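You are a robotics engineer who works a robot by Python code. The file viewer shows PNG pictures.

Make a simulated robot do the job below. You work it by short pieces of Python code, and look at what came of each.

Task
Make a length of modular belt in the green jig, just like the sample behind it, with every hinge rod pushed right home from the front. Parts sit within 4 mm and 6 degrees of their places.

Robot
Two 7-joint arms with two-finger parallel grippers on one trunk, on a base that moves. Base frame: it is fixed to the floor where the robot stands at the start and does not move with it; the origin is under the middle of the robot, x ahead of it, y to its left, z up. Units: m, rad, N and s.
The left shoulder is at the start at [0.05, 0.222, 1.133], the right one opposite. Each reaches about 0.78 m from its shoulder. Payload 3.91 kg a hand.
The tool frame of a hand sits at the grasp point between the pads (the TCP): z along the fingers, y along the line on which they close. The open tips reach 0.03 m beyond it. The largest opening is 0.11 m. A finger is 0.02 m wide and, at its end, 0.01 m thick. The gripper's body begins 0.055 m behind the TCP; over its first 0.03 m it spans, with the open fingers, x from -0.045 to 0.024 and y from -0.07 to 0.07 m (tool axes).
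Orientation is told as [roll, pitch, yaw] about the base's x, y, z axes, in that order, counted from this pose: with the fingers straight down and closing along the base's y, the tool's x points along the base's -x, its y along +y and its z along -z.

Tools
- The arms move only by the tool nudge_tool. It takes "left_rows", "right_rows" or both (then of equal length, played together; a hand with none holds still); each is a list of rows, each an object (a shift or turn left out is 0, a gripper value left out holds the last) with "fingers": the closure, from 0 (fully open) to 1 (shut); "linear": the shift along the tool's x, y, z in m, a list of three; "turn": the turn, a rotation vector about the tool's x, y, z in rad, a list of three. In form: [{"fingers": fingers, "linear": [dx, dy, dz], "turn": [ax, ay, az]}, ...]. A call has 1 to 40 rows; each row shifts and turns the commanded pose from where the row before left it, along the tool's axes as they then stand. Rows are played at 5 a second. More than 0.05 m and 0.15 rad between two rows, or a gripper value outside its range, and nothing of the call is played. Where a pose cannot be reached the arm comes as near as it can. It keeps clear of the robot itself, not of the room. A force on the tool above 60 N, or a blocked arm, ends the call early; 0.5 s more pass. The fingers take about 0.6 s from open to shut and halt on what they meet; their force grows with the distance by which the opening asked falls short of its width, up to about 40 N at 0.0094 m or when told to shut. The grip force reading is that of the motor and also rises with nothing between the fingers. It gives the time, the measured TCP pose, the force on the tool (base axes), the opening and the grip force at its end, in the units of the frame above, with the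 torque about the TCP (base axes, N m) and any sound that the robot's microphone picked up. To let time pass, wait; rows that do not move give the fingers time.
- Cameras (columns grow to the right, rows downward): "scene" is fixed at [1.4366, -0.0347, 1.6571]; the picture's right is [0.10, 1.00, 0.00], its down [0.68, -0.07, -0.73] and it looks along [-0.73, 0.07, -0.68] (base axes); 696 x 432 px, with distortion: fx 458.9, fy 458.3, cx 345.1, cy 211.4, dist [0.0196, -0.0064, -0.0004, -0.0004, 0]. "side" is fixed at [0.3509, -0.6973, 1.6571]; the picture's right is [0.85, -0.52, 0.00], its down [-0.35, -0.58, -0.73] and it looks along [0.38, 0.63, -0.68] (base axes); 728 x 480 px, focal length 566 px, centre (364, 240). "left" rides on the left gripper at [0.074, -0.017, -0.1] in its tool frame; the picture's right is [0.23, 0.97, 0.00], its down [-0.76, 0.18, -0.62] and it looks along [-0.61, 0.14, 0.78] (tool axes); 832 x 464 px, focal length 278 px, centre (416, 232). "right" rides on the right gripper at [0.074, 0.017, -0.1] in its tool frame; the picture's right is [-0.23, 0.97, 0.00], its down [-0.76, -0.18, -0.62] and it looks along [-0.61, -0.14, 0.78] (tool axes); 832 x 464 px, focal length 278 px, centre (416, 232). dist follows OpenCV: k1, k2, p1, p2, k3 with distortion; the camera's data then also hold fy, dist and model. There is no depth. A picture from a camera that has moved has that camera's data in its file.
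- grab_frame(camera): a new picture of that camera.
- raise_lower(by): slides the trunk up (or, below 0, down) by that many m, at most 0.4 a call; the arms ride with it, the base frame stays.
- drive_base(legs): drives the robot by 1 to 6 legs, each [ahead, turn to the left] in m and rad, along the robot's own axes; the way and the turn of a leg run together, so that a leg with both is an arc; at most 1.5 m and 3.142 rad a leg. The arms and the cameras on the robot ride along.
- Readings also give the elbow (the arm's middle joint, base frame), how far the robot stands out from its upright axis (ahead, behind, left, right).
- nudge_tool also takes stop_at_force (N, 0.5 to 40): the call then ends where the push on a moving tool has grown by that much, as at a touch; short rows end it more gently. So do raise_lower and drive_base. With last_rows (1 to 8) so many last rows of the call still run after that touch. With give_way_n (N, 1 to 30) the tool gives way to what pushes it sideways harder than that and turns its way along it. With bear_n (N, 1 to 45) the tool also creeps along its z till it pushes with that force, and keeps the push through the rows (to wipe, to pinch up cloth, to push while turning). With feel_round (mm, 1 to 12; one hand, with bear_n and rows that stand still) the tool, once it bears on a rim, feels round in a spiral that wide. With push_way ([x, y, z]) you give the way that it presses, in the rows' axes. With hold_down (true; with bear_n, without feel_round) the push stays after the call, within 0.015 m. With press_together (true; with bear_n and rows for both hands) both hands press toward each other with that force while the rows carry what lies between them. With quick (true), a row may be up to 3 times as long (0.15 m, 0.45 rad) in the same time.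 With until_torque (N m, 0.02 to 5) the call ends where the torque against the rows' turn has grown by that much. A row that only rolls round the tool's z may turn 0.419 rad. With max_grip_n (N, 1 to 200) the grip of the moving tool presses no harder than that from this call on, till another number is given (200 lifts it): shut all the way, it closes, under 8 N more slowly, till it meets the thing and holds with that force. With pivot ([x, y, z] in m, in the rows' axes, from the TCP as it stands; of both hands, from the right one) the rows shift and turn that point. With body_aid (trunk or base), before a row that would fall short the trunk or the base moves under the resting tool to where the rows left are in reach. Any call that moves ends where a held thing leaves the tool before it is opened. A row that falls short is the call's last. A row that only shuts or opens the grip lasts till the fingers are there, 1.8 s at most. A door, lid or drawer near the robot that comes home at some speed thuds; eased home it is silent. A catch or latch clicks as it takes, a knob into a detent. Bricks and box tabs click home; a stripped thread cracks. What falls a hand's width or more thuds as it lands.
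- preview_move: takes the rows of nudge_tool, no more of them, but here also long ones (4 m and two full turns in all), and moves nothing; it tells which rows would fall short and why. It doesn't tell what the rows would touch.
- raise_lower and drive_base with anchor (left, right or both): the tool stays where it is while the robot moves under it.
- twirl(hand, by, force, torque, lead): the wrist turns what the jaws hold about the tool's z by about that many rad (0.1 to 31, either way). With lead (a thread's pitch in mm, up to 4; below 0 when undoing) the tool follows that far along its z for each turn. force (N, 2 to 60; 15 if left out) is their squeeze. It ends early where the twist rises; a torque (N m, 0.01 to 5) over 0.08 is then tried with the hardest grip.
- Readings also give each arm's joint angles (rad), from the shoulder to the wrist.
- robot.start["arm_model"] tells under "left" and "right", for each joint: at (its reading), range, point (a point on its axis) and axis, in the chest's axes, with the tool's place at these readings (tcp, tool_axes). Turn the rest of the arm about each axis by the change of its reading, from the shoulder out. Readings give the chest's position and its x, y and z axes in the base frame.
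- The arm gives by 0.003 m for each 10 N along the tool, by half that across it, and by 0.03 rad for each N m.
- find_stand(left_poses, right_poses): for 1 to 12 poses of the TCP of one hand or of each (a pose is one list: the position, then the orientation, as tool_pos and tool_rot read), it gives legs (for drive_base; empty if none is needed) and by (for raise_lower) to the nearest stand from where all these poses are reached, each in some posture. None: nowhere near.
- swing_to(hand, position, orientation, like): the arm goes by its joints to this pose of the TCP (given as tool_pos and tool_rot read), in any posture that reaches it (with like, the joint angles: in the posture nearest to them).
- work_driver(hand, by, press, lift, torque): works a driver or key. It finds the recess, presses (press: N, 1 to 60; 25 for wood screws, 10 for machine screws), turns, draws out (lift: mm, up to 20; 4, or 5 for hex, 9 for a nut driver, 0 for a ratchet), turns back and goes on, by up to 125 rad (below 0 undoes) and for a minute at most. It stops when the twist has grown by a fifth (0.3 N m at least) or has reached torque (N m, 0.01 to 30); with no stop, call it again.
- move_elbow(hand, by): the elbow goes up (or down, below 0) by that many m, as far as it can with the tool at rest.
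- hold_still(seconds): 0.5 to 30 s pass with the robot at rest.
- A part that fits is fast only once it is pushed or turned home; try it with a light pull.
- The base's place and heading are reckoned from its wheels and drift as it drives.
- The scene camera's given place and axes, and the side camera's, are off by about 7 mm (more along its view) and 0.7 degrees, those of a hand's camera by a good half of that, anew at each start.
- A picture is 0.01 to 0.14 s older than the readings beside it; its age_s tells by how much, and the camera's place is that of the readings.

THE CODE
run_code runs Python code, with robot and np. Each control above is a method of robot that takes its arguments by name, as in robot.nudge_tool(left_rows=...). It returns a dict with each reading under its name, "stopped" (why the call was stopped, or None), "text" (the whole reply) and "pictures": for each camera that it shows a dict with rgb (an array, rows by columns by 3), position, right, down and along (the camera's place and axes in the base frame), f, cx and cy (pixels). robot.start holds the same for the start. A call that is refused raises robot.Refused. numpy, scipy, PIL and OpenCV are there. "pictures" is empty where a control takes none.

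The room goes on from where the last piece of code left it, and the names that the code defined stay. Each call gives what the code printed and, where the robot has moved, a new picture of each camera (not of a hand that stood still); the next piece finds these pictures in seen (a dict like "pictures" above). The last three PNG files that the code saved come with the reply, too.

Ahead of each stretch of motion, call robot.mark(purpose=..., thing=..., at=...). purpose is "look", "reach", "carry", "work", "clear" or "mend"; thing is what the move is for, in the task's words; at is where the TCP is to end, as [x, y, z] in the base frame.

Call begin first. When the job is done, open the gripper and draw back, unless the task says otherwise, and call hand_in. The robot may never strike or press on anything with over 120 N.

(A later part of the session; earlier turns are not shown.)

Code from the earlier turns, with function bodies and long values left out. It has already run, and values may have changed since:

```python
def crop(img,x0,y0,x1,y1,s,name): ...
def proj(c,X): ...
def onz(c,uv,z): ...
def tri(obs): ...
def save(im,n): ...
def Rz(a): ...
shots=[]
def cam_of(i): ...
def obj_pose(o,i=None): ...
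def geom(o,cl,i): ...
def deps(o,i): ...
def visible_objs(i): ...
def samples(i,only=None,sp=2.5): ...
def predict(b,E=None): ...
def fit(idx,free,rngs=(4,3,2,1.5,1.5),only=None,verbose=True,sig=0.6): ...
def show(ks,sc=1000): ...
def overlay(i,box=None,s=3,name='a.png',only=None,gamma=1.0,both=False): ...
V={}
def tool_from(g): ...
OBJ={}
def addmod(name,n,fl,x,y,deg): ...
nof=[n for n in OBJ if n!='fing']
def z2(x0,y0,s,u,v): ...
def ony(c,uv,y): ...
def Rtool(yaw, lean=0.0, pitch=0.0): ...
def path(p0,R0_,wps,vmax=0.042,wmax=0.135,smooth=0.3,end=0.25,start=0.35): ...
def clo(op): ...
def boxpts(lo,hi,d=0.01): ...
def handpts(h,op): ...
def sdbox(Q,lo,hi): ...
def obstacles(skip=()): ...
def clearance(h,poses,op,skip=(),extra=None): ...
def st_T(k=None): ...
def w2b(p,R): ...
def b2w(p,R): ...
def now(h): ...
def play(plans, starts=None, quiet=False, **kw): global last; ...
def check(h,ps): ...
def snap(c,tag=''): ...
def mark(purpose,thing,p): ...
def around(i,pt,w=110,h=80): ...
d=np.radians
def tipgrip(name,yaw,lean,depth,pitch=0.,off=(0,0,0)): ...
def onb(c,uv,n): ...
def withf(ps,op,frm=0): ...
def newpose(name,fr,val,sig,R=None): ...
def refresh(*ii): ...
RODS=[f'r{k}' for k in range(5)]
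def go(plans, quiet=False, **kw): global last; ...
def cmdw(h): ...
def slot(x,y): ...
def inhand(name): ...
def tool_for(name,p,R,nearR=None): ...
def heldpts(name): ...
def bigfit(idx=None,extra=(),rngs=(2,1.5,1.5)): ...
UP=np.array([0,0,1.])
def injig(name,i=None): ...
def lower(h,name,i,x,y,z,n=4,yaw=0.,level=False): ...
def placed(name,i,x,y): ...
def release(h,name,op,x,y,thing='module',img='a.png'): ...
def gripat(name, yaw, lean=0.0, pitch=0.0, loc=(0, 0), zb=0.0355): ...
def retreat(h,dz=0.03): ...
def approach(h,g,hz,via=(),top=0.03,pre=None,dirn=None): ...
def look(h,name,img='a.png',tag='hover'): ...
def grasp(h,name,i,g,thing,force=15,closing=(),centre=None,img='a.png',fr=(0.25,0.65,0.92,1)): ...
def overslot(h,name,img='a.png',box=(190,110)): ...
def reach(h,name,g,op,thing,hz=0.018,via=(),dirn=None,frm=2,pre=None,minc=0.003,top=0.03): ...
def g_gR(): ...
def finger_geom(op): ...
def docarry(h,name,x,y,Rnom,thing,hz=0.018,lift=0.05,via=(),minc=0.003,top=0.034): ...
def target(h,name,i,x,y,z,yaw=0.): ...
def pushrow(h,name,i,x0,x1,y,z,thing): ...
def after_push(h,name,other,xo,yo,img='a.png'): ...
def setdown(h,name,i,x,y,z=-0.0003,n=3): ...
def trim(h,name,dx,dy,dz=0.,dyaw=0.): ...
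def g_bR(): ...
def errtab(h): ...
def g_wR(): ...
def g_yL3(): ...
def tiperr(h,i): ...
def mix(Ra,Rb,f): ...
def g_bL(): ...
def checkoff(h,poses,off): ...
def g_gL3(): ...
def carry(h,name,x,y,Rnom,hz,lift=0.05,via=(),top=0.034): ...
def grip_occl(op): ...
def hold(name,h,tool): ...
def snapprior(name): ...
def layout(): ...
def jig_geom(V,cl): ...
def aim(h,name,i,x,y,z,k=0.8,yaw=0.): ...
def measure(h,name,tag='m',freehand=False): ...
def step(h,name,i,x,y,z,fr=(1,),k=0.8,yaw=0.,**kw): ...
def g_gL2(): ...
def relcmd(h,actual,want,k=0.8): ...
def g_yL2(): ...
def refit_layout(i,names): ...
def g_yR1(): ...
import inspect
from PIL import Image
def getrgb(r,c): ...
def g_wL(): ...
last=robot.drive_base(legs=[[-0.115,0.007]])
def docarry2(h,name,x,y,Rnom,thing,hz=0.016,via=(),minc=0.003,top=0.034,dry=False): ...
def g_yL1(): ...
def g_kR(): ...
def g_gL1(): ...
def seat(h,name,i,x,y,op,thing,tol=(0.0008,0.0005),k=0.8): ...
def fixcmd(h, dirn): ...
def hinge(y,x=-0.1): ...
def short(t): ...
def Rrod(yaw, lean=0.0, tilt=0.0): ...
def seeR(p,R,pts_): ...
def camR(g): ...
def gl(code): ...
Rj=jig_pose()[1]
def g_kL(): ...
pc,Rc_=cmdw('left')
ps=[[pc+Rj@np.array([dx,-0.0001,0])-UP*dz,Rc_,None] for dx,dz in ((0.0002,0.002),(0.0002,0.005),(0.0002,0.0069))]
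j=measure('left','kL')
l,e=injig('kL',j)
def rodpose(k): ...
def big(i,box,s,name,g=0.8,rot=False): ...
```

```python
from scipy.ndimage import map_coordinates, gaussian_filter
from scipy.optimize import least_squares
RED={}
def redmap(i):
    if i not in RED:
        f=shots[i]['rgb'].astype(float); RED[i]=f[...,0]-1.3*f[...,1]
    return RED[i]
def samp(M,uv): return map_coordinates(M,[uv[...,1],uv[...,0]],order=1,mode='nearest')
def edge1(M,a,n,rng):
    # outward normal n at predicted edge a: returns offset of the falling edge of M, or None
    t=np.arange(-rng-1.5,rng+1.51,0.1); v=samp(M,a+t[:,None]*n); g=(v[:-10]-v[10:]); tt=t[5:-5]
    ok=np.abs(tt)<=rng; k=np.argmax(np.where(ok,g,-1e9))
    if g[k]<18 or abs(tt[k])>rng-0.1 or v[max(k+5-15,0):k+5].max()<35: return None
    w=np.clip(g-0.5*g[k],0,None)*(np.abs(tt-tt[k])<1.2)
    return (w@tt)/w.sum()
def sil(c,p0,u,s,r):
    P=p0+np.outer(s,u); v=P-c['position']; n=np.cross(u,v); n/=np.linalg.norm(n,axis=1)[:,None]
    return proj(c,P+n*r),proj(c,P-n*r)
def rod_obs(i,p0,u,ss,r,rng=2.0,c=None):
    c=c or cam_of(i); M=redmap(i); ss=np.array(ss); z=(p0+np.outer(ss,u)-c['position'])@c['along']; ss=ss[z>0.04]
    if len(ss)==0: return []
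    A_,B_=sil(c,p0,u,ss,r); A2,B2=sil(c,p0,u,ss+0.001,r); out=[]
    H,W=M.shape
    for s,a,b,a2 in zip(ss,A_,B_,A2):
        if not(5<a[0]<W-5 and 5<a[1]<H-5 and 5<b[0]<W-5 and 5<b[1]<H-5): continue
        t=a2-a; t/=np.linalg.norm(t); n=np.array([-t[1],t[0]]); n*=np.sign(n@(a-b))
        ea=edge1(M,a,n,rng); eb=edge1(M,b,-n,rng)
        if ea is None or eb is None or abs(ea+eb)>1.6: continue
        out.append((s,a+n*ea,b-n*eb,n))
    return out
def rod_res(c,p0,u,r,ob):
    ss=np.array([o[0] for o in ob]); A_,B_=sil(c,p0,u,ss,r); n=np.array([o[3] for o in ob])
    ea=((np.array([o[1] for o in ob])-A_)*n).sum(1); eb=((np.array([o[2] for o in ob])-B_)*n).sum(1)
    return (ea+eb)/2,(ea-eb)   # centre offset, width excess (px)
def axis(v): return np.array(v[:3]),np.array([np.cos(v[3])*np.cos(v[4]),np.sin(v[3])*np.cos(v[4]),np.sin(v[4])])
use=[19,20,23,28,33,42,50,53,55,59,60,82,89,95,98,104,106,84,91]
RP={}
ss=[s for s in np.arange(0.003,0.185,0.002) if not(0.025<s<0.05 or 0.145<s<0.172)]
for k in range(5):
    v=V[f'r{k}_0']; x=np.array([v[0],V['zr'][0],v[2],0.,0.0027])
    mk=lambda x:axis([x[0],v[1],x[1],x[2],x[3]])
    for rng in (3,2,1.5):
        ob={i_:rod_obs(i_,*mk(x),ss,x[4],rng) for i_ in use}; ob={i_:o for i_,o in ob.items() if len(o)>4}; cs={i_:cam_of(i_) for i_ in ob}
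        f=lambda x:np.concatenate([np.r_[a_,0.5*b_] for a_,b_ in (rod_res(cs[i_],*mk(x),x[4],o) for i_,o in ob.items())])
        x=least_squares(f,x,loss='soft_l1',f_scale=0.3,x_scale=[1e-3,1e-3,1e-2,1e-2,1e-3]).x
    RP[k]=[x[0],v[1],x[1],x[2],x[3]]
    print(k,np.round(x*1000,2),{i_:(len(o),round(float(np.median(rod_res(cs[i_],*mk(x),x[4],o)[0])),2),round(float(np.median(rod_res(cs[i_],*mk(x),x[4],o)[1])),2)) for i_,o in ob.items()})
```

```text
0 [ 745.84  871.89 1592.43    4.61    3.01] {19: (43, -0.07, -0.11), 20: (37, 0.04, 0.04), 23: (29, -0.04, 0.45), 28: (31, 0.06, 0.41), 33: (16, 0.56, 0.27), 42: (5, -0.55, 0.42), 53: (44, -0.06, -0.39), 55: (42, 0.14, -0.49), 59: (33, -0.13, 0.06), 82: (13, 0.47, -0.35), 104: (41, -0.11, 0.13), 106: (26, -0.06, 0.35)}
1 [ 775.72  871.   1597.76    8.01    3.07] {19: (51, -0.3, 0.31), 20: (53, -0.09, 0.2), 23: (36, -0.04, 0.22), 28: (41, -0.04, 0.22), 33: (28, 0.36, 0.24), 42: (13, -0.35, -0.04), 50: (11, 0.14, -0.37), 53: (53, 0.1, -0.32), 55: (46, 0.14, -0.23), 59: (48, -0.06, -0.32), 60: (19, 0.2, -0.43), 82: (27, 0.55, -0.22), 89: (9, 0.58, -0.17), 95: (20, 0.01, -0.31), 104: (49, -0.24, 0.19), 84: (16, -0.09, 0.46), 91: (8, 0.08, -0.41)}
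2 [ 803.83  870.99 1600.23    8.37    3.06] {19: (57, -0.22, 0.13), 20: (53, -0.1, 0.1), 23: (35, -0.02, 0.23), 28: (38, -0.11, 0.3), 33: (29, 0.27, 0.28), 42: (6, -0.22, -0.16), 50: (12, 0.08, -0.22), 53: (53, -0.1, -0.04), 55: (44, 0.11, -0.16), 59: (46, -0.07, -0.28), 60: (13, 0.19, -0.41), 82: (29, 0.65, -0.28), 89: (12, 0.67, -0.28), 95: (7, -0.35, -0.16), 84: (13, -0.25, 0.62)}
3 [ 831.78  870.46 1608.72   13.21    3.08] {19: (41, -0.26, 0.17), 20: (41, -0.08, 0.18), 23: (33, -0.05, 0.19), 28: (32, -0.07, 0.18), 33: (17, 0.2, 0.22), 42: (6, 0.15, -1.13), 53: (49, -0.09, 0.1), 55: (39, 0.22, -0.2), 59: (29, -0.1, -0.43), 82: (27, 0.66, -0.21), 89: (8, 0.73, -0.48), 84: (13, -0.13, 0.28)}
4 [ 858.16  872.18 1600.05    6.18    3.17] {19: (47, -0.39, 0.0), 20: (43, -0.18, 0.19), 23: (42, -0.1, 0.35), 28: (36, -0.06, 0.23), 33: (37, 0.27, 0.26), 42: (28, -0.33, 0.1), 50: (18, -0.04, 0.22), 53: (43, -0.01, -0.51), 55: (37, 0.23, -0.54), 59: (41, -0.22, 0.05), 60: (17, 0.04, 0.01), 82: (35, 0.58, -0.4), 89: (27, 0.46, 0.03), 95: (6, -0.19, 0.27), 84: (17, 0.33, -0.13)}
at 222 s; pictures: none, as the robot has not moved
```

```python
def prof(i,p0,u,ss,rmax=0.008):
    # silhouette radius (m) along the rod and centre offset
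    c=cam_of(i); M=redmap(i); out=[]
    for s in ss:
        t=np.linspace(-rmax,rmax,161); P=p0+u*s; v=P-c['position']; n=np.cross(u,v); n/=np.linalg.norm(n)
        w=samp(M,proj(c,P+t[:,None]*n)); m=w>0.45*np.percentile(w[60:101],80)
        if np.percentile(w[70:91],80)<30: out.append((0,0)); continue
        idx=np.where(m)[0]; out.append(((t[idx[-1]]-t[idx[0]])/2,(t[idx[-1]]+t[idx[0]])/2))
    return np.array(out)
x=np.r_[[RP[k][0] for k in range(5)],[1.589]*5,0.873,0.003]
def mk2(x,k): return axis([x[k],RP[k][1],x[10],x[5+k],0.])
for rng in (2.5,2,1.5):
    ob={(i_,k):rod_obs(i_,*mk2(x,k),ss,x[11],rng) for i_ in use for k in range(5)}; ob={q:o for q,o in ob.items() if len(o)>4}; cs={i_:cam_of(i_) for i_ in use}
    f=lambda x:np.concatenate([np.r_[a_,0.5*b_] for a_,b_ in (rod_res(cs[q[0]],*mk2(x,q[1]),x[11],o) for q,o in ob.items())])
    x=least_squares(f,x,loss='soft_l1',f_scale=0.3,x_scale=[1e-3]*5+[1e-2]*5+[1e-3,1e-3]).x
print(np.round(x*1000,2)); print({q:round(float(np.median(rod_res(cs[q[0]],*mk2(x,q[1]),x[11],o)[0])),2) for q,o in ob.items() if q[1] in(0,2,4)})
for k in range(5): RP[k]=[x[k],RP[k][1],x[10],x[5+k],0.]
for k in range(5):
    p0,u=axis(RP[k]); s1=np.arange(0.18,0.205,0.0002); s2=np.arange(-0.022,0.008,0.0002); o=[]
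    for i_ in (55,53,59,82,104):
        q=proj(cam_of(i_),(p0+u*0.197)[None])[0]
        if not(5<q[0]<825 and 5<q[1]<(225 if i_==82 else 262)): continue
        pr_=prof(i_,p0,u,s1,0.005)[:,0]; o.append(('tip',i_,round(s1[np.where(pr_>0)[0][-1]]*1000,1)))
    for i_ in (19,20,23):
        q=proj(cam_of(i_),(p0-u*0.016)[None])[0]
        if not(5<q[0]<825): continue
        pr_=prof(i_,p0,u,s2)[:,0]; hh=np.where(pr_>0.0045)[0]; o.append(('head',i_,round(s2[hh[0]]*1000,1),round(s2[hh[-1]]*1000,1),round(np.median(pr_[hh])*1000,2)))
    print(k,o)
p0,u=axis(RP[0]); print(np.round(np.c_[s1[::5],prof(55,p0,u,s1[::5],0.005)]*1000,2).tolist())
```

```text
[ 745.8   774.5   802.41  829.57  858.55 1589.32 1588.56 1588.97 1590.29 1591.14  872.04    3.08]
{(19, 0): -0.08, (19, 2): -0.24, (19, 4): -0.32, (20, 0): 0.05, (20, 2): -0.09, (20, 4): -0.22, (23, 0): -0.11, (23, 2): 0.01, (23, 4): -0.18, (28, 0): -0.02, (28, 2): -0.07, (28, 4): -0.16, (33, 0): 0.46, (33, 2): 0.37, (33, 4): 0.11, (42, 2): -0.26, (42, 4): -0.46, (50, 2): 0.19, (50, 4): -0.18, (53, 0): 0.01, (53, 2): -0.17, (53, 4): 0.25, (55, 0): 0.18, (55, 2): 0.06, (55, 4): 0.37, (59, 0): -0.19, (59, 2): -0.07, (59, 4): -0.31, (60, 2): 0.24, (60, 4): -0.06, (82, 0): 0.46, (82, 2): 0.58, (82, 4): 0.6, (89, 2): 0.64, (89, 4): 0.38, (95, 2): 0.02, (95, 4): -0.16, (104, 0): -0.12, (106, 0): -0.12, (84, 2): -0.12, (84, 4): -0.03}
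0 [('tip', 55, np.float64(197.2)), ('tip', 53, np.float64(197.4)), ('tip', 59, np.float64(197.4)), ('tip', 82, np.float64(198.0)), ('tip', 104, np.float64(197.4)), ('head', 19, np.float64(-11.8), np.float64(0.6), np.float64(4.85)), ('head', 20, np.float64(-11.8), np.float64(0.6), np.float64(4.7)), ('head', 23, np.float64(-11.4), np.float64(-2.8), np.float64(4.5))]
1 [('tip', 55, np.float64(197.4)), ('tip', 53, np.float64(197.6)), ('tip', 59, np.float64(197.6)), ('tip', 82, np.float64(198.0)), ('tip', 104, np.float64(197.6)), ('head', 19, np.float64(-11.4), np.float64(0.8), np.float64(4.9)), ('head', 20, np.float64(-11.6), np.float64(0.8), np.float64(4.85)), ('head', 23, np.float64(-11.2), np.float64(0.6), np.float64(4.78))]
2 [('tip', 55, np.float64(197.2)), ('tip', 53, np.float64(197.2)), ('tip', 59, np.float64(197.2)), ('head', 19, np.float64(-11.8), np.float64(0.4), np.float64(4.8)), ('head', 20, np.float64(-11.8), np.float64(0.2), np.float64(4.6)), ('head', 23, np.float64(-11.8), np.float64(-2.4), np.float64(4.72))]
3 [('tip', 55, np.float64(198.0)), ('tip', 53, np.float64(198.0)), ('head', 19, np.float64(-11.2), np.float64(-1.0), np.float64(4.6)), ('head', 23, np.float64(-10.4), np.float64(-6.4), np.float64(4.7))]
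4 [('tip', 55, np.float64(197.8)), ('tip', 53, np.float64(198.0))]
[[180.0, 2.69, -0.19], [181.0, 2.66, -0.22], [182.0, 2.66, -0.22], [183.0, 2.66, -0.16], [184.0, 2.62, -0.13], [185.0, 2.62, -0.06], [186.0, 2.66, -0.09], [187.0, 2.69, -0.06], [188.0, 2.66, -0.09], [189.0, 2.62, -0.06], [190.0, 2.62, -0.06], [191.0, 2.44, -0.06], [192.0, 2.22, -0.03], [193.0, 2.03, -0.03], [194.0, 1.81, 0.06], [195.0, 1.56, 0.12], [196.0, 1.34, 0.16], [197.0, 1.13, 0.25], [198.0, 0.0, 0.0], [199.0, 0.0, 0.0], [200.0, 0.0, 0.0], [201.0, 0.0, 0.0], [202.0, 0.0, 0.0], [203.0, 0.0, 0.0], [204.0, 0.0, 0.0]]
at 222 s; pictures: none, as the robot has not moved
```

```python
from PIL import ImageDraw
for k in range(5):
    p0,u=axis(RP[k]); p0=p0+u*0.0005; RP[k]=[p0[0],p0[1],0.8724,RP[k][3],0.]
RL=0.197; HL=0.012; RR=0.0029
def draw(i,P,name,s=2,g=0.7,box=None,cols=None):
    c=cam_of(i) if not isinstance(i,dict) else i; rgb=c['rgb']; box=box or (0,0,rgb.shape[1],rgb.shape[0])
    im=Image.fromarray(((rgb[box[1]:box[3],box[0]:box[2]]/255.)**g*255).astype(np.uint8)).resize(((box[2]-box[0])*s,(box[3]-box[1])*s),Image.BICUBIC); D=ImageDraw.Draw(im)
    for n_,Q in enumerate(P):
        Q=np.array(Q); Q=Q[(Q-c['position'])@c['along']>0.02]
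        for q in (proj(c,Q)-np.array(box[:2])+0.5)*s: D.ellipse([q[0]-1.2,q[1]-1.2,q[0]+1.2,q[1]+1.2],fill=(cols or ['magenta','cyan','lime','white'])[n_%4])
    im.save(name)
P=[[[x,y,z] for y in np.arange(-0.085,0.08,0.005) for z in(0.886,0.96)]+[[x,y,z] for y in(-0.085,0.075) for z in np.arange(0.886,0.96,0.005)] for x in (0.27,)]
draw(77,P,'a.png'); draw(83,P,'b.png')
k=snap('right','rest'); shots[k]['skip']=list(RODS); draw(k,P,'c.png')
```

```text
at 222 s; pictures: a.png, b.png, c.png
```

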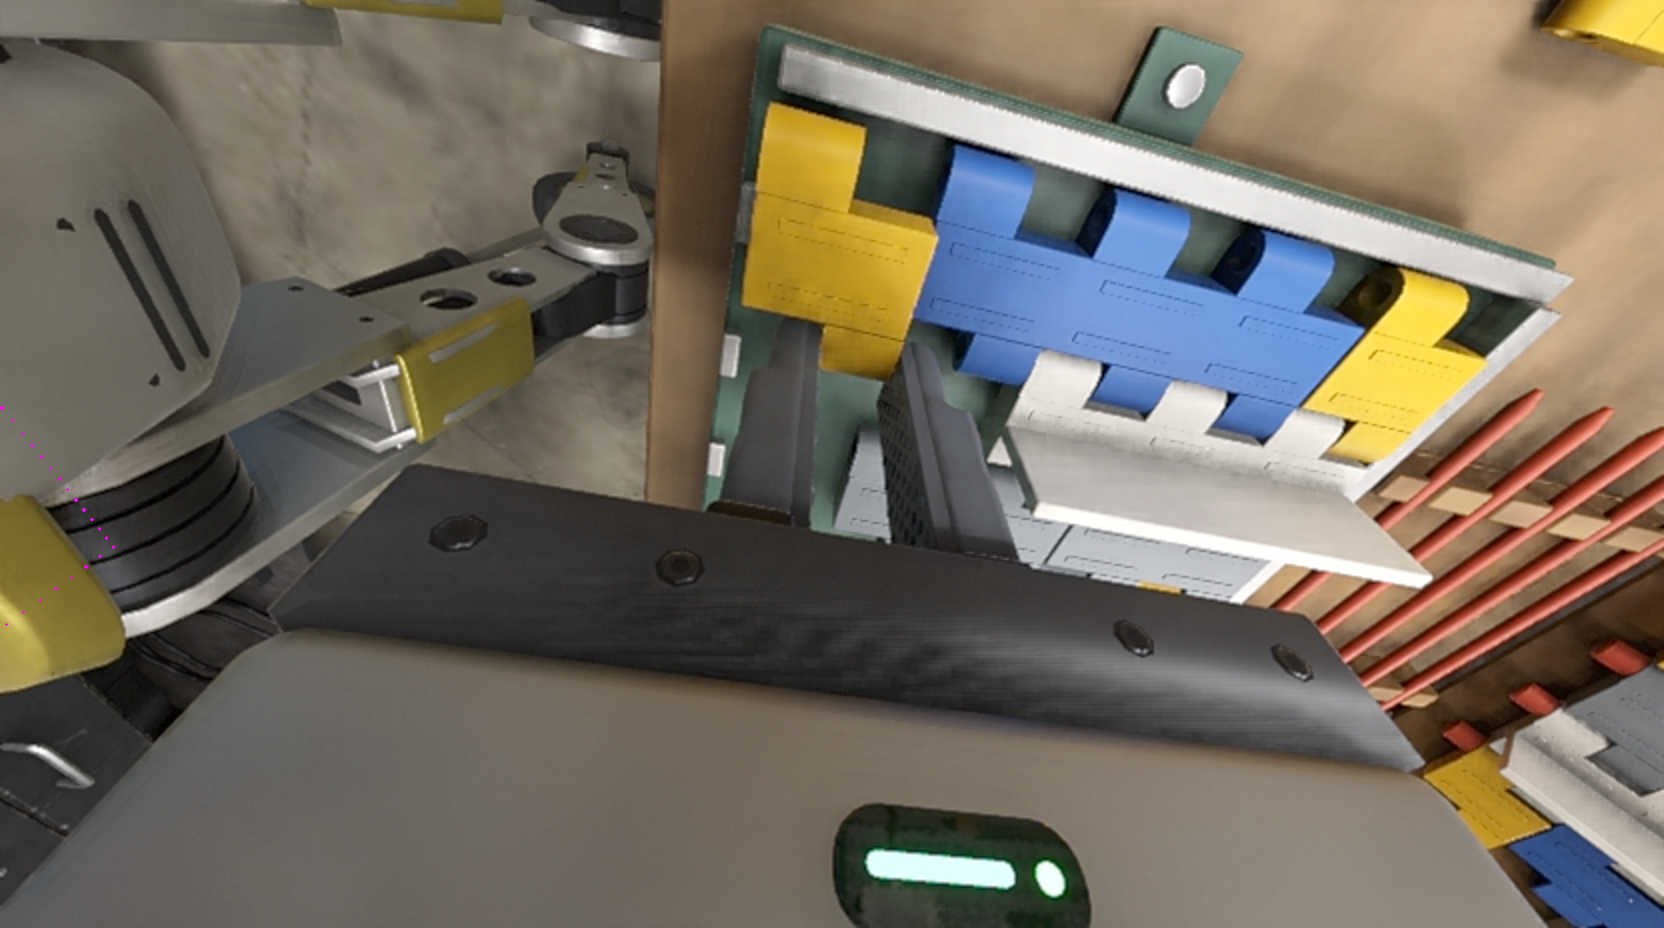

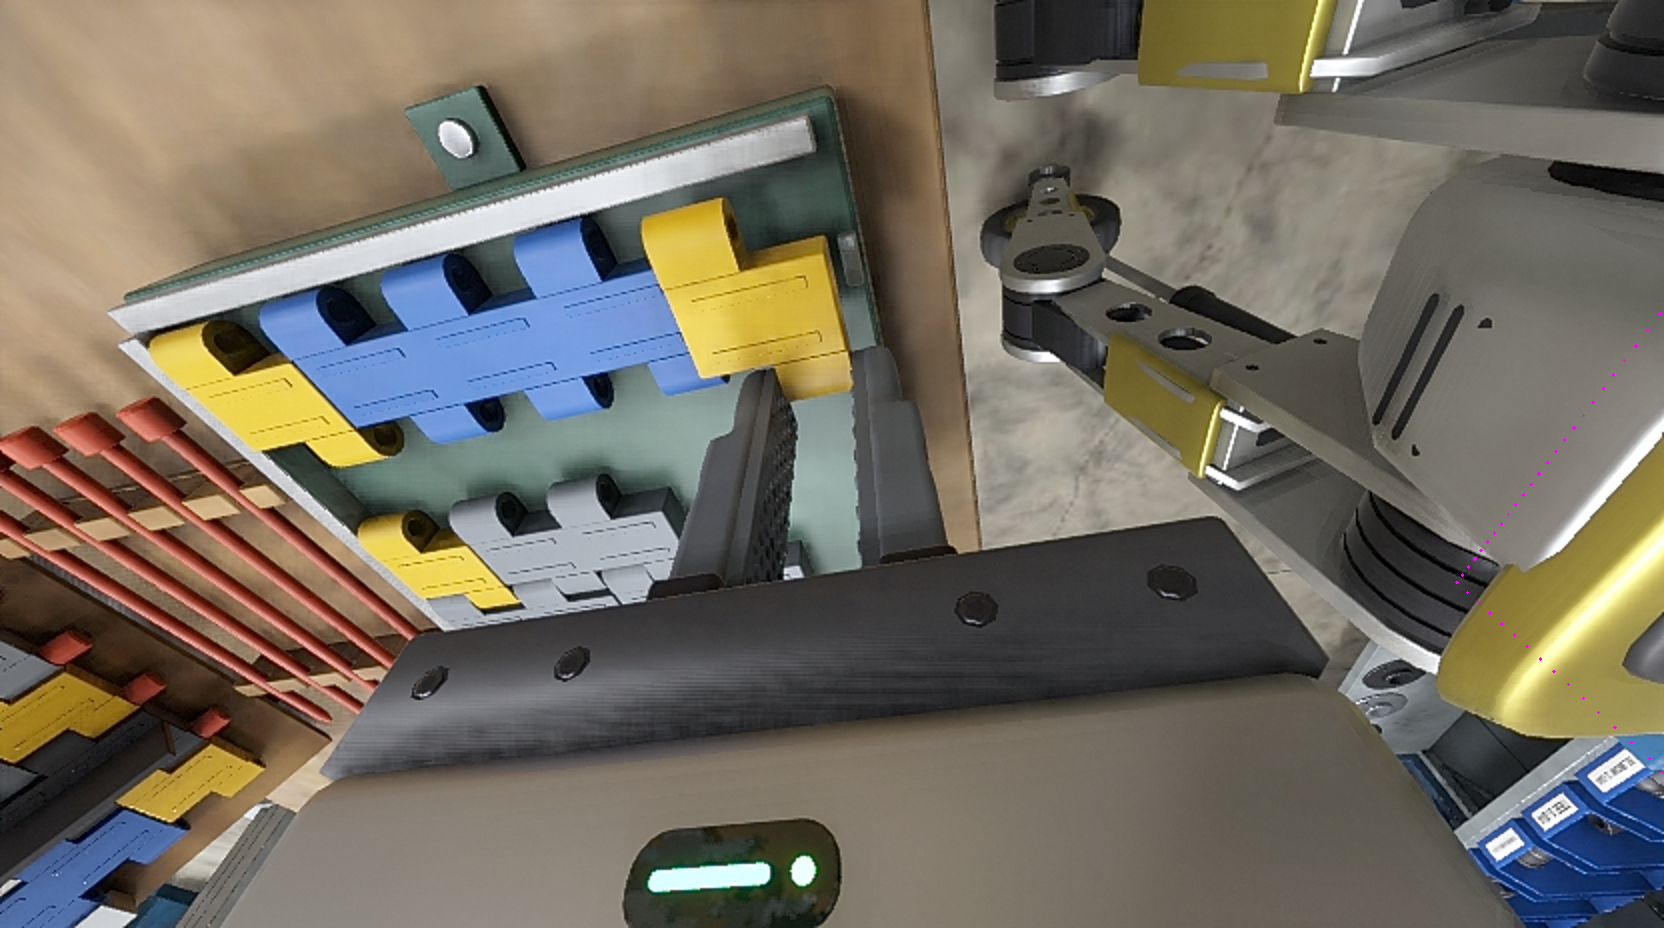

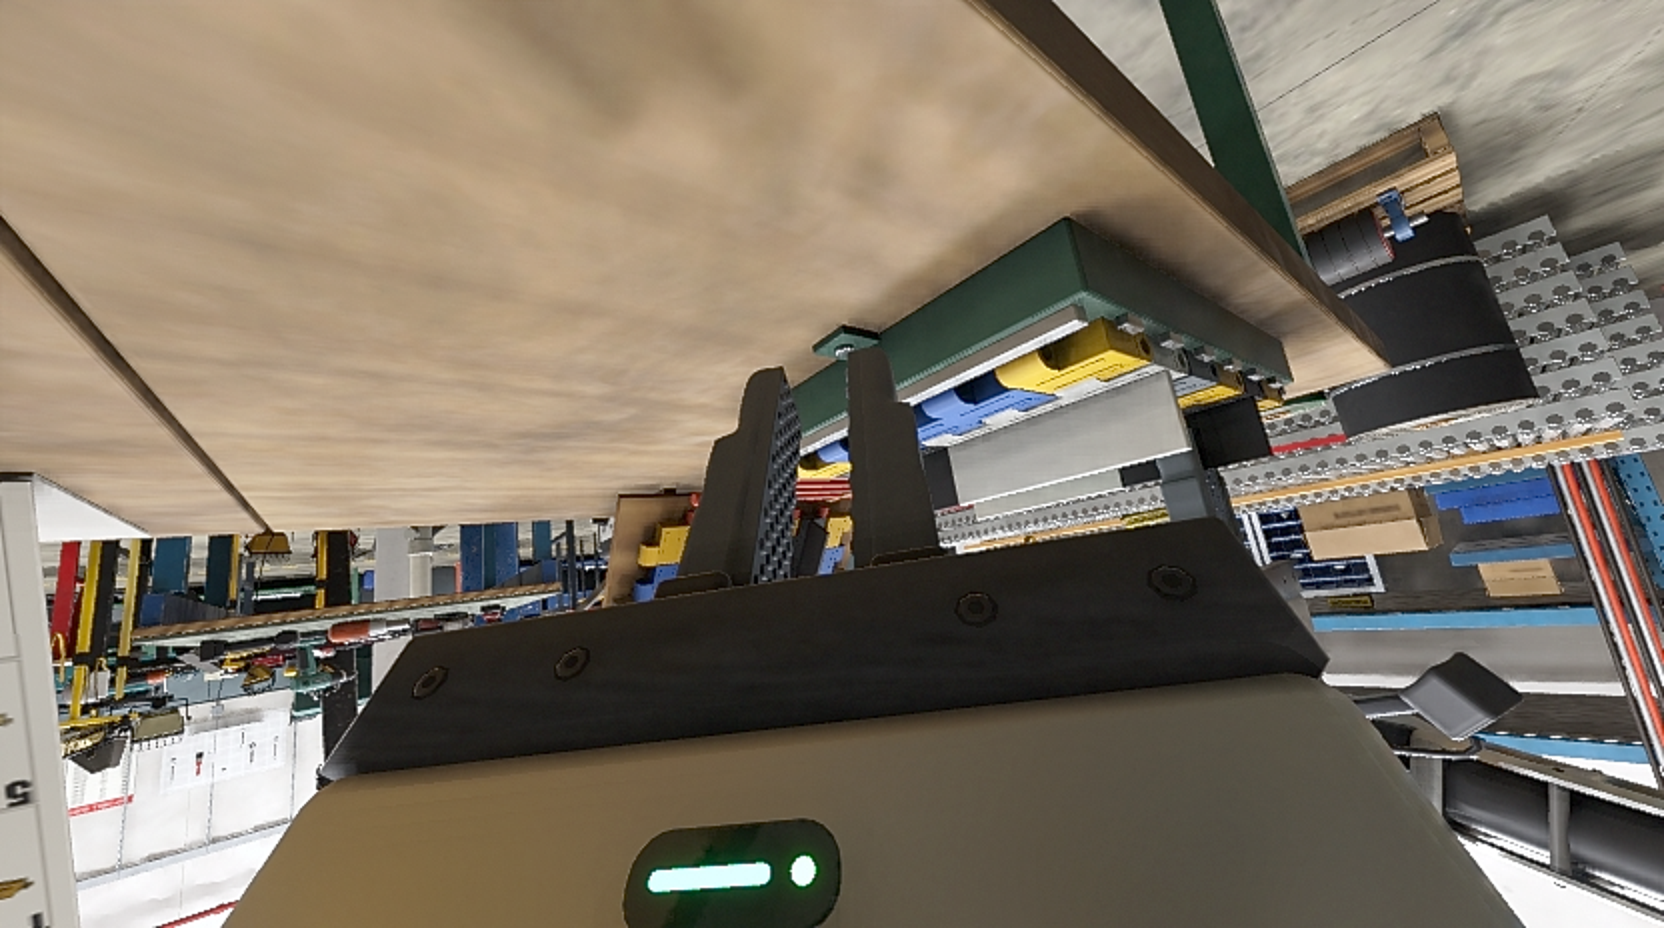

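```python
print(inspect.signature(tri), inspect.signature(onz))
def ray(c,uv):
    v=np.array(c['along'])+np.array(c['right'])*(uv[0]-c['cx'])/c['f']+np.array(c['down'])*(uv[1]-c['cy'])/c['f']; return np.array(c['position']),v/np.linalg.norm(v)
def meet(rs):
    A_=sum(np.eye(3)-np.outer(v,v) for p,v in rs); b_=sum((np.eye(3)-np.outer(v,v))@p for p,v in rs); X=np.linalg.solve(A_,b_)
    return X,[float(np.linalg.norm(np.cross(X-p,v))) for p,v in rs]
for a_,b_ in (((1393,437),(100,213)),((1458,308),(180,368)),((1415,450),(65,225)),((1485,323),(155,381))):
    print(meet([ray(cam_of(83),np.array(a_)/2),ray(cam_of(77),np.array(b_)/2)]))
sc=[i_ for i_,s in enumerate(shots) if s['name']=='scene']; sd=[i_ for i_,s in enumerate(shots) if s['name']=='side']; print(sc,sd)
ks=snap('scene','now'); kd=snap('side','now')
P=[[[x,y,z] for y in np.arange(-0.12,0.121,0.005)] for x,z in ((0.27,0.886),(0.27,0.93),(0.32,0.886),(0.32,0.93))]
draw(ks,P,'a.png',6,0.8,(240,60,400,200)); draw(kd,P,'b.png',4,0.8,(0,220,300,480)); draw(83,P,'c.png',4,0.7,(600,100,832,400))
```

```text
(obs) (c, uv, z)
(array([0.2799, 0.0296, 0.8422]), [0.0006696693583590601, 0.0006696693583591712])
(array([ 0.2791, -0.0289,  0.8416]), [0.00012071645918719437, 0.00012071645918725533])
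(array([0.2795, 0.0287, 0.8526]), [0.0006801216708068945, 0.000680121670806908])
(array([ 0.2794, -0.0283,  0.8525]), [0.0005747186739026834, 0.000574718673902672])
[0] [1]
at 222 s; pictures: a.png, b.png, c.png
```

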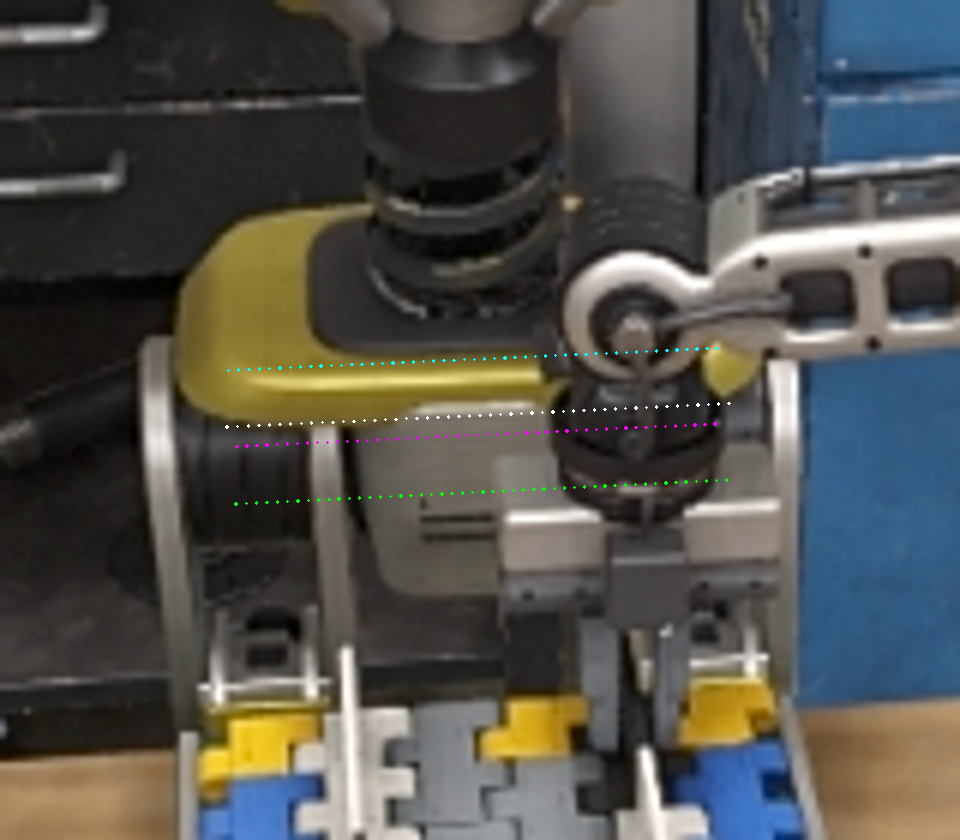

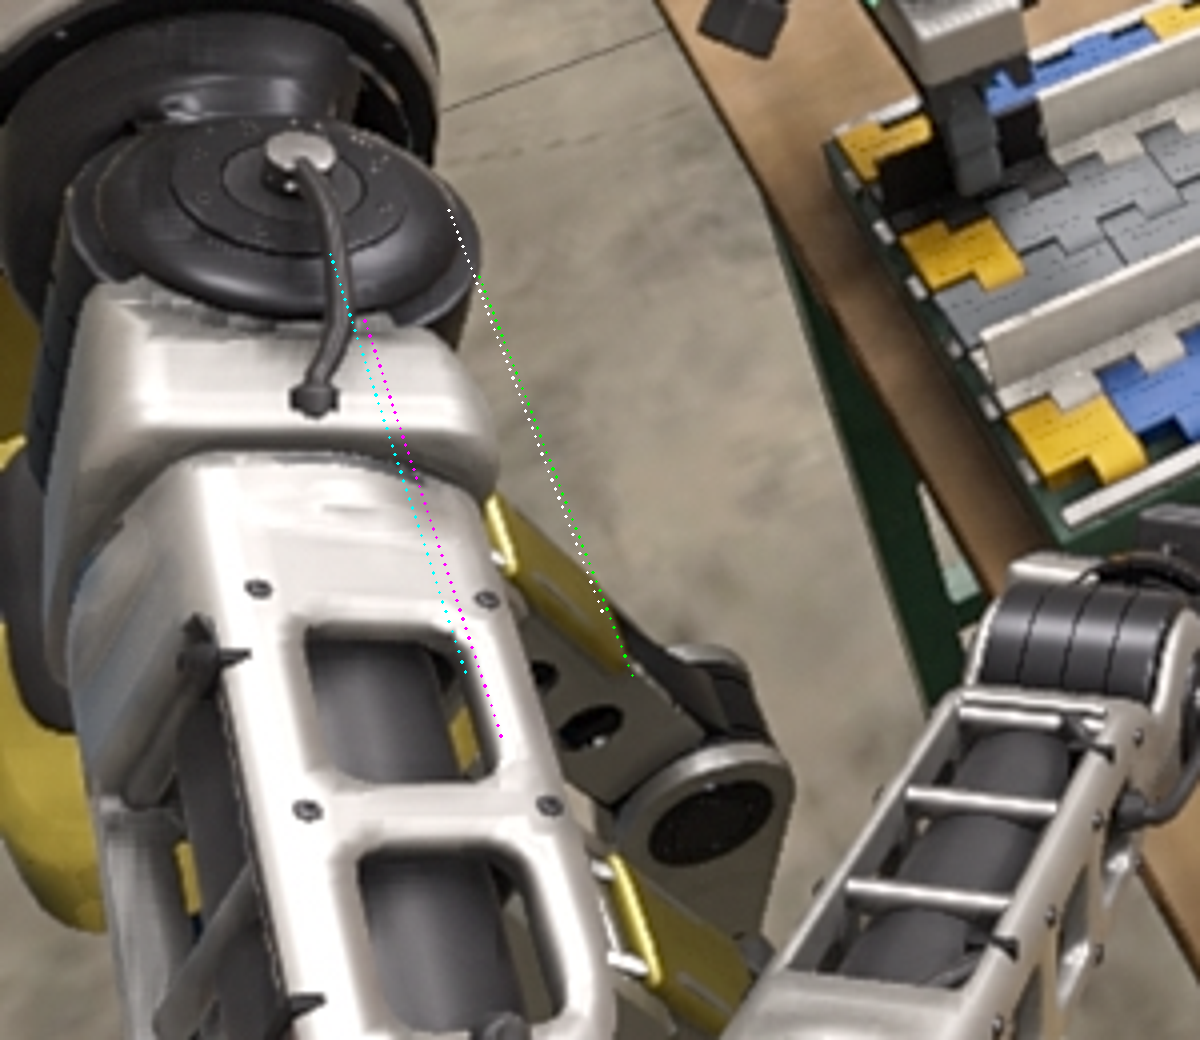

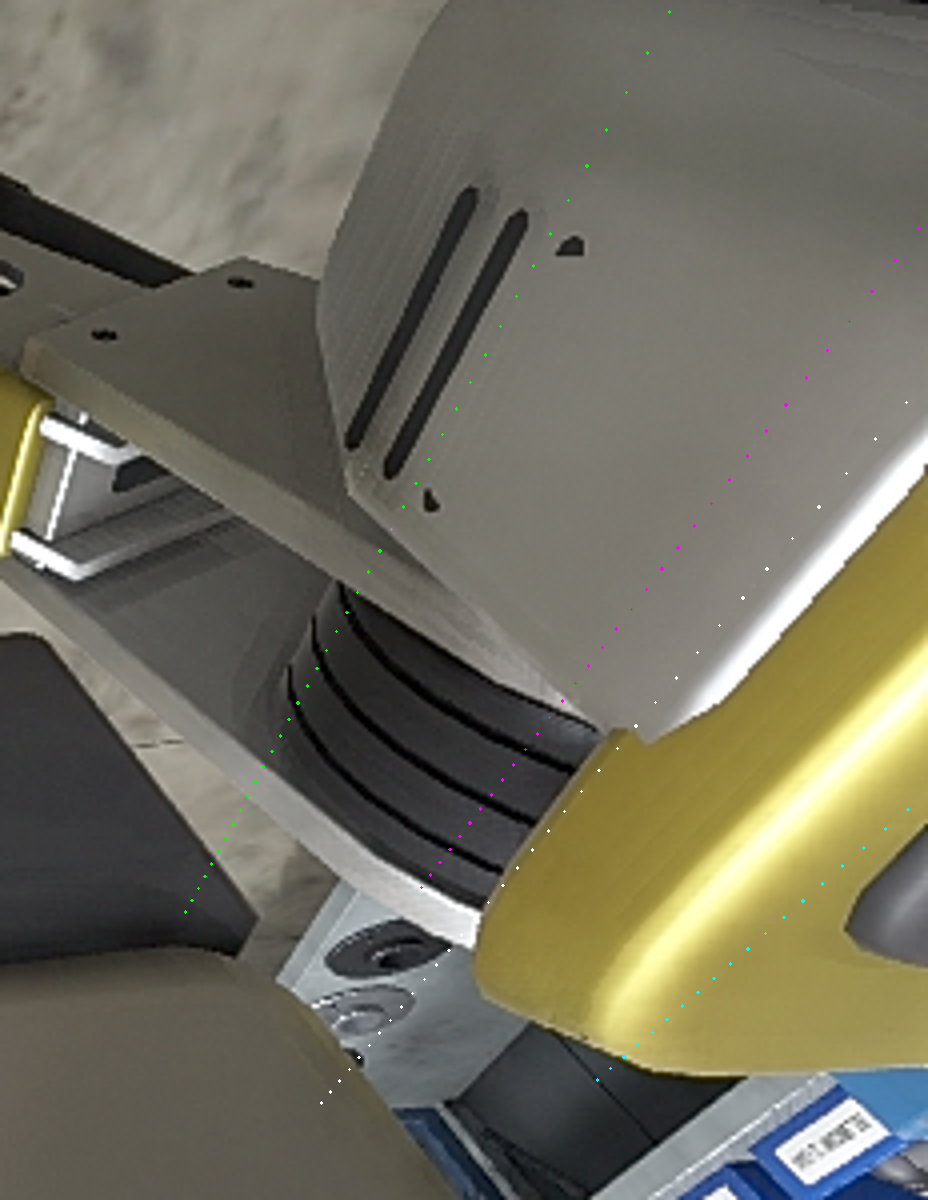

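```python
ob_=obstacles(); print(type(ob_), [o[0] if not isinstance(o,dict) else o for o in ob_][:80]); print(ob_[0], ob_[-1]); print(heldpts('kL').shape if False else '')
print([ (o[0],np.round(o[1],3).tolist(),np.round(o[3],3).tolist() if len(o)>3 else None) for o in ob_ if o[0] in ('r0','rack','rods','sample')])
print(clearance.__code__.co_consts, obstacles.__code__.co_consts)
```

```text
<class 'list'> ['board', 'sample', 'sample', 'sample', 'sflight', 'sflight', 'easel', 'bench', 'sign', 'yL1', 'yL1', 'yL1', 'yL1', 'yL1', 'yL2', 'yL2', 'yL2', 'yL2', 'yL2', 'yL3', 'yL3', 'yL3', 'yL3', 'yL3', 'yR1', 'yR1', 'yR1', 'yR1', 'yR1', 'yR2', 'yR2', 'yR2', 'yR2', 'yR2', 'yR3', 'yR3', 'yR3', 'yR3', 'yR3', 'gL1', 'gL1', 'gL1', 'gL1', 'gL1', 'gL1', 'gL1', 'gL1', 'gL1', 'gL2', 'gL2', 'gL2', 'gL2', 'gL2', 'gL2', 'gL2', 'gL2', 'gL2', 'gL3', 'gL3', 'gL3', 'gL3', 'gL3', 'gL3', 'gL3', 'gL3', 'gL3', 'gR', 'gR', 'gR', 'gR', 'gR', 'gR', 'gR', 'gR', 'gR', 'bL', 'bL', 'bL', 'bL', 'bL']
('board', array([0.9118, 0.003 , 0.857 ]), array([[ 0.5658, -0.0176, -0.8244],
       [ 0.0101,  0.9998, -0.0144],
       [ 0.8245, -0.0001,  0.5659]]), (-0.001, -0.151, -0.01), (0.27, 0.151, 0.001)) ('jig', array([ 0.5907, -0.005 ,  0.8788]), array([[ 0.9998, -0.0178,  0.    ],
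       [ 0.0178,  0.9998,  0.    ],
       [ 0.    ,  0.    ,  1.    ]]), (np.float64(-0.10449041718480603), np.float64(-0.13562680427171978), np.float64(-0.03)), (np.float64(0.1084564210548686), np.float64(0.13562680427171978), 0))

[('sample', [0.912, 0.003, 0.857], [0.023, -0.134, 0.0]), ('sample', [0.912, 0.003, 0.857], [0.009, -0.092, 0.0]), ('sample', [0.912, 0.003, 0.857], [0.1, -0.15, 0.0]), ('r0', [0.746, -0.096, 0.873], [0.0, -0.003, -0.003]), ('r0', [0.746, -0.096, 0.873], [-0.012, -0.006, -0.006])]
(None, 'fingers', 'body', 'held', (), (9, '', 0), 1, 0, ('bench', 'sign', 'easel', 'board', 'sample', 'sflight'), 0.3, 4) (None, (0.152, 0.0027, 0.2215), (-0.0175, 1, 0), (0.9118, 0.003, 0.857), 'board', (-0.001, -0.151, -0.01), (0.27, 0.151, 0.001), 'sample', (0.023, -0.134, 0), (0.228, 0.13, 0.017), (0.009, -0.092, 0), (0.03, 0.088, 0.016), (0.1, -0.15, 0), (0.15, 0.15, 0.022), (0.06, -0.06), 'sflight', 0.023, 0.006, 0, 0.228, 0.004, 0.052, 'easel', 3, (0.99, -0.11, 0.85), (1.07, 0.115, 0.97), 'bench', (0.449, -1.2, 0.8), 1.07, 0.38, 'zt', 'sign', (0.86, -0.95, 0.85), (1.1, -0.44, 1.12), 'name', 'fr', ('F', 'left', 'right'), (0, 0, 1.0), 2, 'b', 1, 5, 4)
at 222 s; pictures: none, as the robot has not moved
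```

```python
def atz(c,uv,z): p,v=ray(c,uv); return p+v*(z-p[2])/v[2]
for i_,o,s,pts_ in ((55,(440,40),4,[(460,497),(415,562),(1330,703),(1275,750)]),(20,(0,0),4,[(1010,555),(1050,622),(108,778),(195,825)])):
    print([np.round(atz(cam_of(i_),np.array(o)+np.array(q)/s,0.875),4).tolist() for q in pts_])
print(np.round(atz(cam_of(55),np.array((440,40))+np.array((392,425))/4,0.853),4), np.round(atz(cam_of(20),np.array((1062,457))/4,0.853),4))
for k in range(5): V[f'r{k}_0']=np.array([RP[k][0],RP[k][1],RP[k][3]])
V['zr'][0]=0.8724; V['rl'][0]=RL; V['rr'][0]=RR; V['hr'][0]=0.005
_obst0=obstacles; EXTRA=[]
def obstacles(skip=()):
    I=np.eye(3); R_=Rz(0.018); o=np.array([0.802,0.003,0.])
    return _obst0(skip)+[('rack',o,R_,(-0.078,-0.07,0.849),(0.078,0.07,0.8535)),('rackbar',o,R_,(-0.075,-0.068,0.849),(0.075,-0.053,0.876)),('rackbar',o,R_,(-0.075,0.053,0.849),(0.075,0.068,0.876)),
      ('pelvis',np.array([last['robot x, y, heading'][0],0,0]),I,(-0.2,-0.16,0.7),(0.05,0.16,0.95))]+EXTRA
TILT=d(-10); AG=0.12
def rodgrip(k,lean,depth=0.023,a=AG):
    p0,u=axis(RP[k]); R=Rrod(RP[k][3],-lean,TILT); return p0+u*(RL-a)-R[:,2]*depth,R
g=rodgrip(0,0.); print(g)
ps=approach('left',g,0.02,via=[(np.array([0.60,0.05,0.985]),Rtool(d(-35))),(np.array([0.72,0.0,0.975]),mix(Rtool(d(-35)),g[1],0.9))],pre=retreat('left',0.042),top=0.035)
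print(len(ps),clearance('left',ps[2:],0.016),clearance('left',[g],0.016),check('left',ps+[[g[0],g[1],None]]))
```

```text
[[0.7264, 0.0622, 0.875], [0.7257, 0.052, 0.875], [0.8716, 0.0644, 0.875], [0.8725, 0.0553, 0.875]]
[[0.7252, -0.0678, 0.875], [0.7265, -0.0582, 0.875], [0.8729, -0.0652, 0.875], [0.8723, -0.0552, 0.875]]
[0.7242 0.0628 0.853 ] [ 0.7252 -0.0689  0.853 ]
(array([ 0.7443, -0.0142,  0.8951]), array([[-0.0182,  0.9998,  0.0032],
       [ 0.9846,  0.0185, -0.1736],
       [-0.1736,  0.    , -0.9848]]))
18 [('fingers', 0.0097, 'r0', 15), ('body', 0.0491, 'kR', 15)] [('fingers', 0.0051, 'r0', 0), ('body', 0.0298, 'kR', 0)] every row is in reach
at 222 s; pictures: scene, side
```

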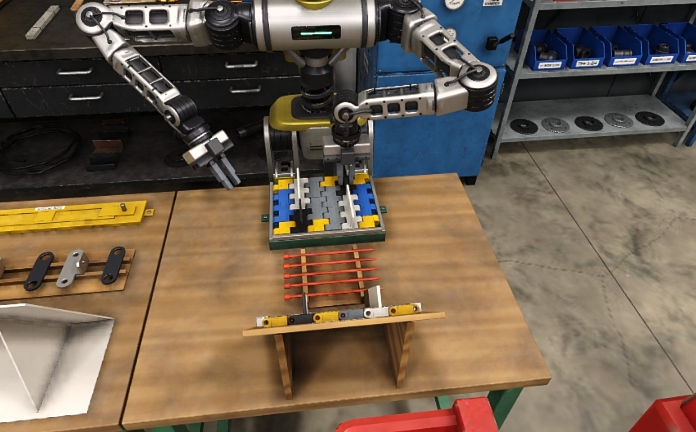

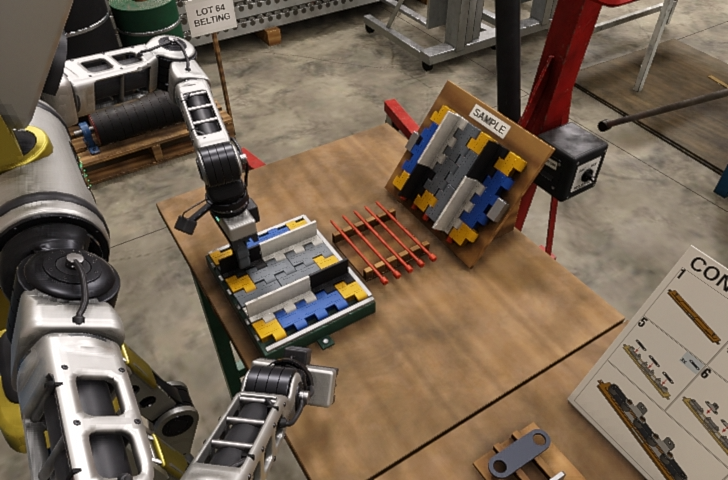

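```python
def rodlook(k,img='a.png'):
    i=snap('left',f'hover r{k}'); shots[i]['skip']=list(RODS); fit([i],[f's{i}'],rngs=(4,3,2,1.5),only=nof,verbose=False); c=cam_of(i)
    print('shot',i,'corr',np.round(V[f's{i}']*1000,1),'n',sum(v[0] for v in fit.per.values()))
    P=[]
    for kk in range(k,5):
        v=np.array(RP[kk]); sr=[s for s in np.arange(0.045,0.19,0.002) if not 0.143<s<0.165]
        for rng in (3,2):
            ob=rod_obs(i,*axis(v),sr,RR,rng)
            if len(ob)<6: break
            f=lambda x:np.r_[rod_res(c,*axis([x[0],v[1],v[2],x[1],0]),RR,ob)[0],(x[1]-RP[kk][3])/0.003]
            x=least_squares(f,[v[0],v[3]],loss='soft_l1',f_scale=0.3,x_scale=[1e-3,1e-2]).x; v[0],v[3]=x
        mid=lambda w:(axis(w)[0]+axis(w)[1]*0.1)[0]
        print(' rod',kk,'n',len(ob),'dx mm',round((mid(v)-mid(RP[kk]))*1000,2),'dyaw',round((v[3]-RP[kk][3])*1000,1))
        if kk==k: new=v
        p0,u=axis(RP[kk]); P.append(p0+np.outer(np.arange(0,RL+1e-6,0.00197),u))
    draw(i,P,img,3,0.8,(200,0,660,290)); return i,new
def rodreach(k,lean,via,pre,op=0.016,hz=0.018,depth=0.023,top=0.035,dry=False,frm=2):
    g=rodgrip(k,lean,depth); ps=approach('left',g,hz,via=via,pre=pre,top=top,dirn=-g[1][:,2]); withf(ps,op,frm)
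    c_=clearance('left',ps[frm:],op); cg=clearance('left',[g],op); t=check('left',ps+[[g[0],g[1],None]]); print(len(ps),c_,cg,t)
    assert min(x[1] for x in c_)>0.003 and min(x[1] for x in cg)>0.002 and t.startswith('every')
    if dry: return ps
    mark('reach','hinge rod',g[0]); go({'left':ps}); return rodlook(k)
i,new=rodreach(0,0.,[(np.array([0.60,0.05,0.985]),Rtool(d(-35))),(np.array([0.72,0.005,0.975]),mix(Rtool(d(-35)),g[1],0.9))],retreat('left',0.042))
```

```text
18 [('fingers', 0.0078, 'r0', 15), ('body', 0.0474, 'wR', 15)] [('fingers', 0.0051, 'r0', 0), ('body', 0.0298, 'kR', 0)] every row is in reach
left t 226.0 rows 18 at [ 0.744  -0.0122  0.9122] err mm [-0.3 -1.1 -0.6] mrad [-0. -0.  3.] F [-0.1, 0.7, 0.2] open 0.0157 grip 0.0 q [ 1.36  0.16 -1.64  1.13  1.52 -1.25 -0.58] cz 1.2166
shot 128 corr [-0.9  0.8  1.2 -0.4  0.9 -0.4] n 1080
 rod 0 n 43 dx mm 0.21 dyaw 1.8
 rod 1 n 35 dx mm -0.0 dyaw 0.1
 rod 2 n 50 dx mm 0.0 dyaw 2.3
 rod 3 n 52 dx mm -0.1 dyaw 0.9
 rod 4 n 49 dx mm -0.34 dyaw 1.1
at 226 s; pictures: scene, left, side, a.png
```

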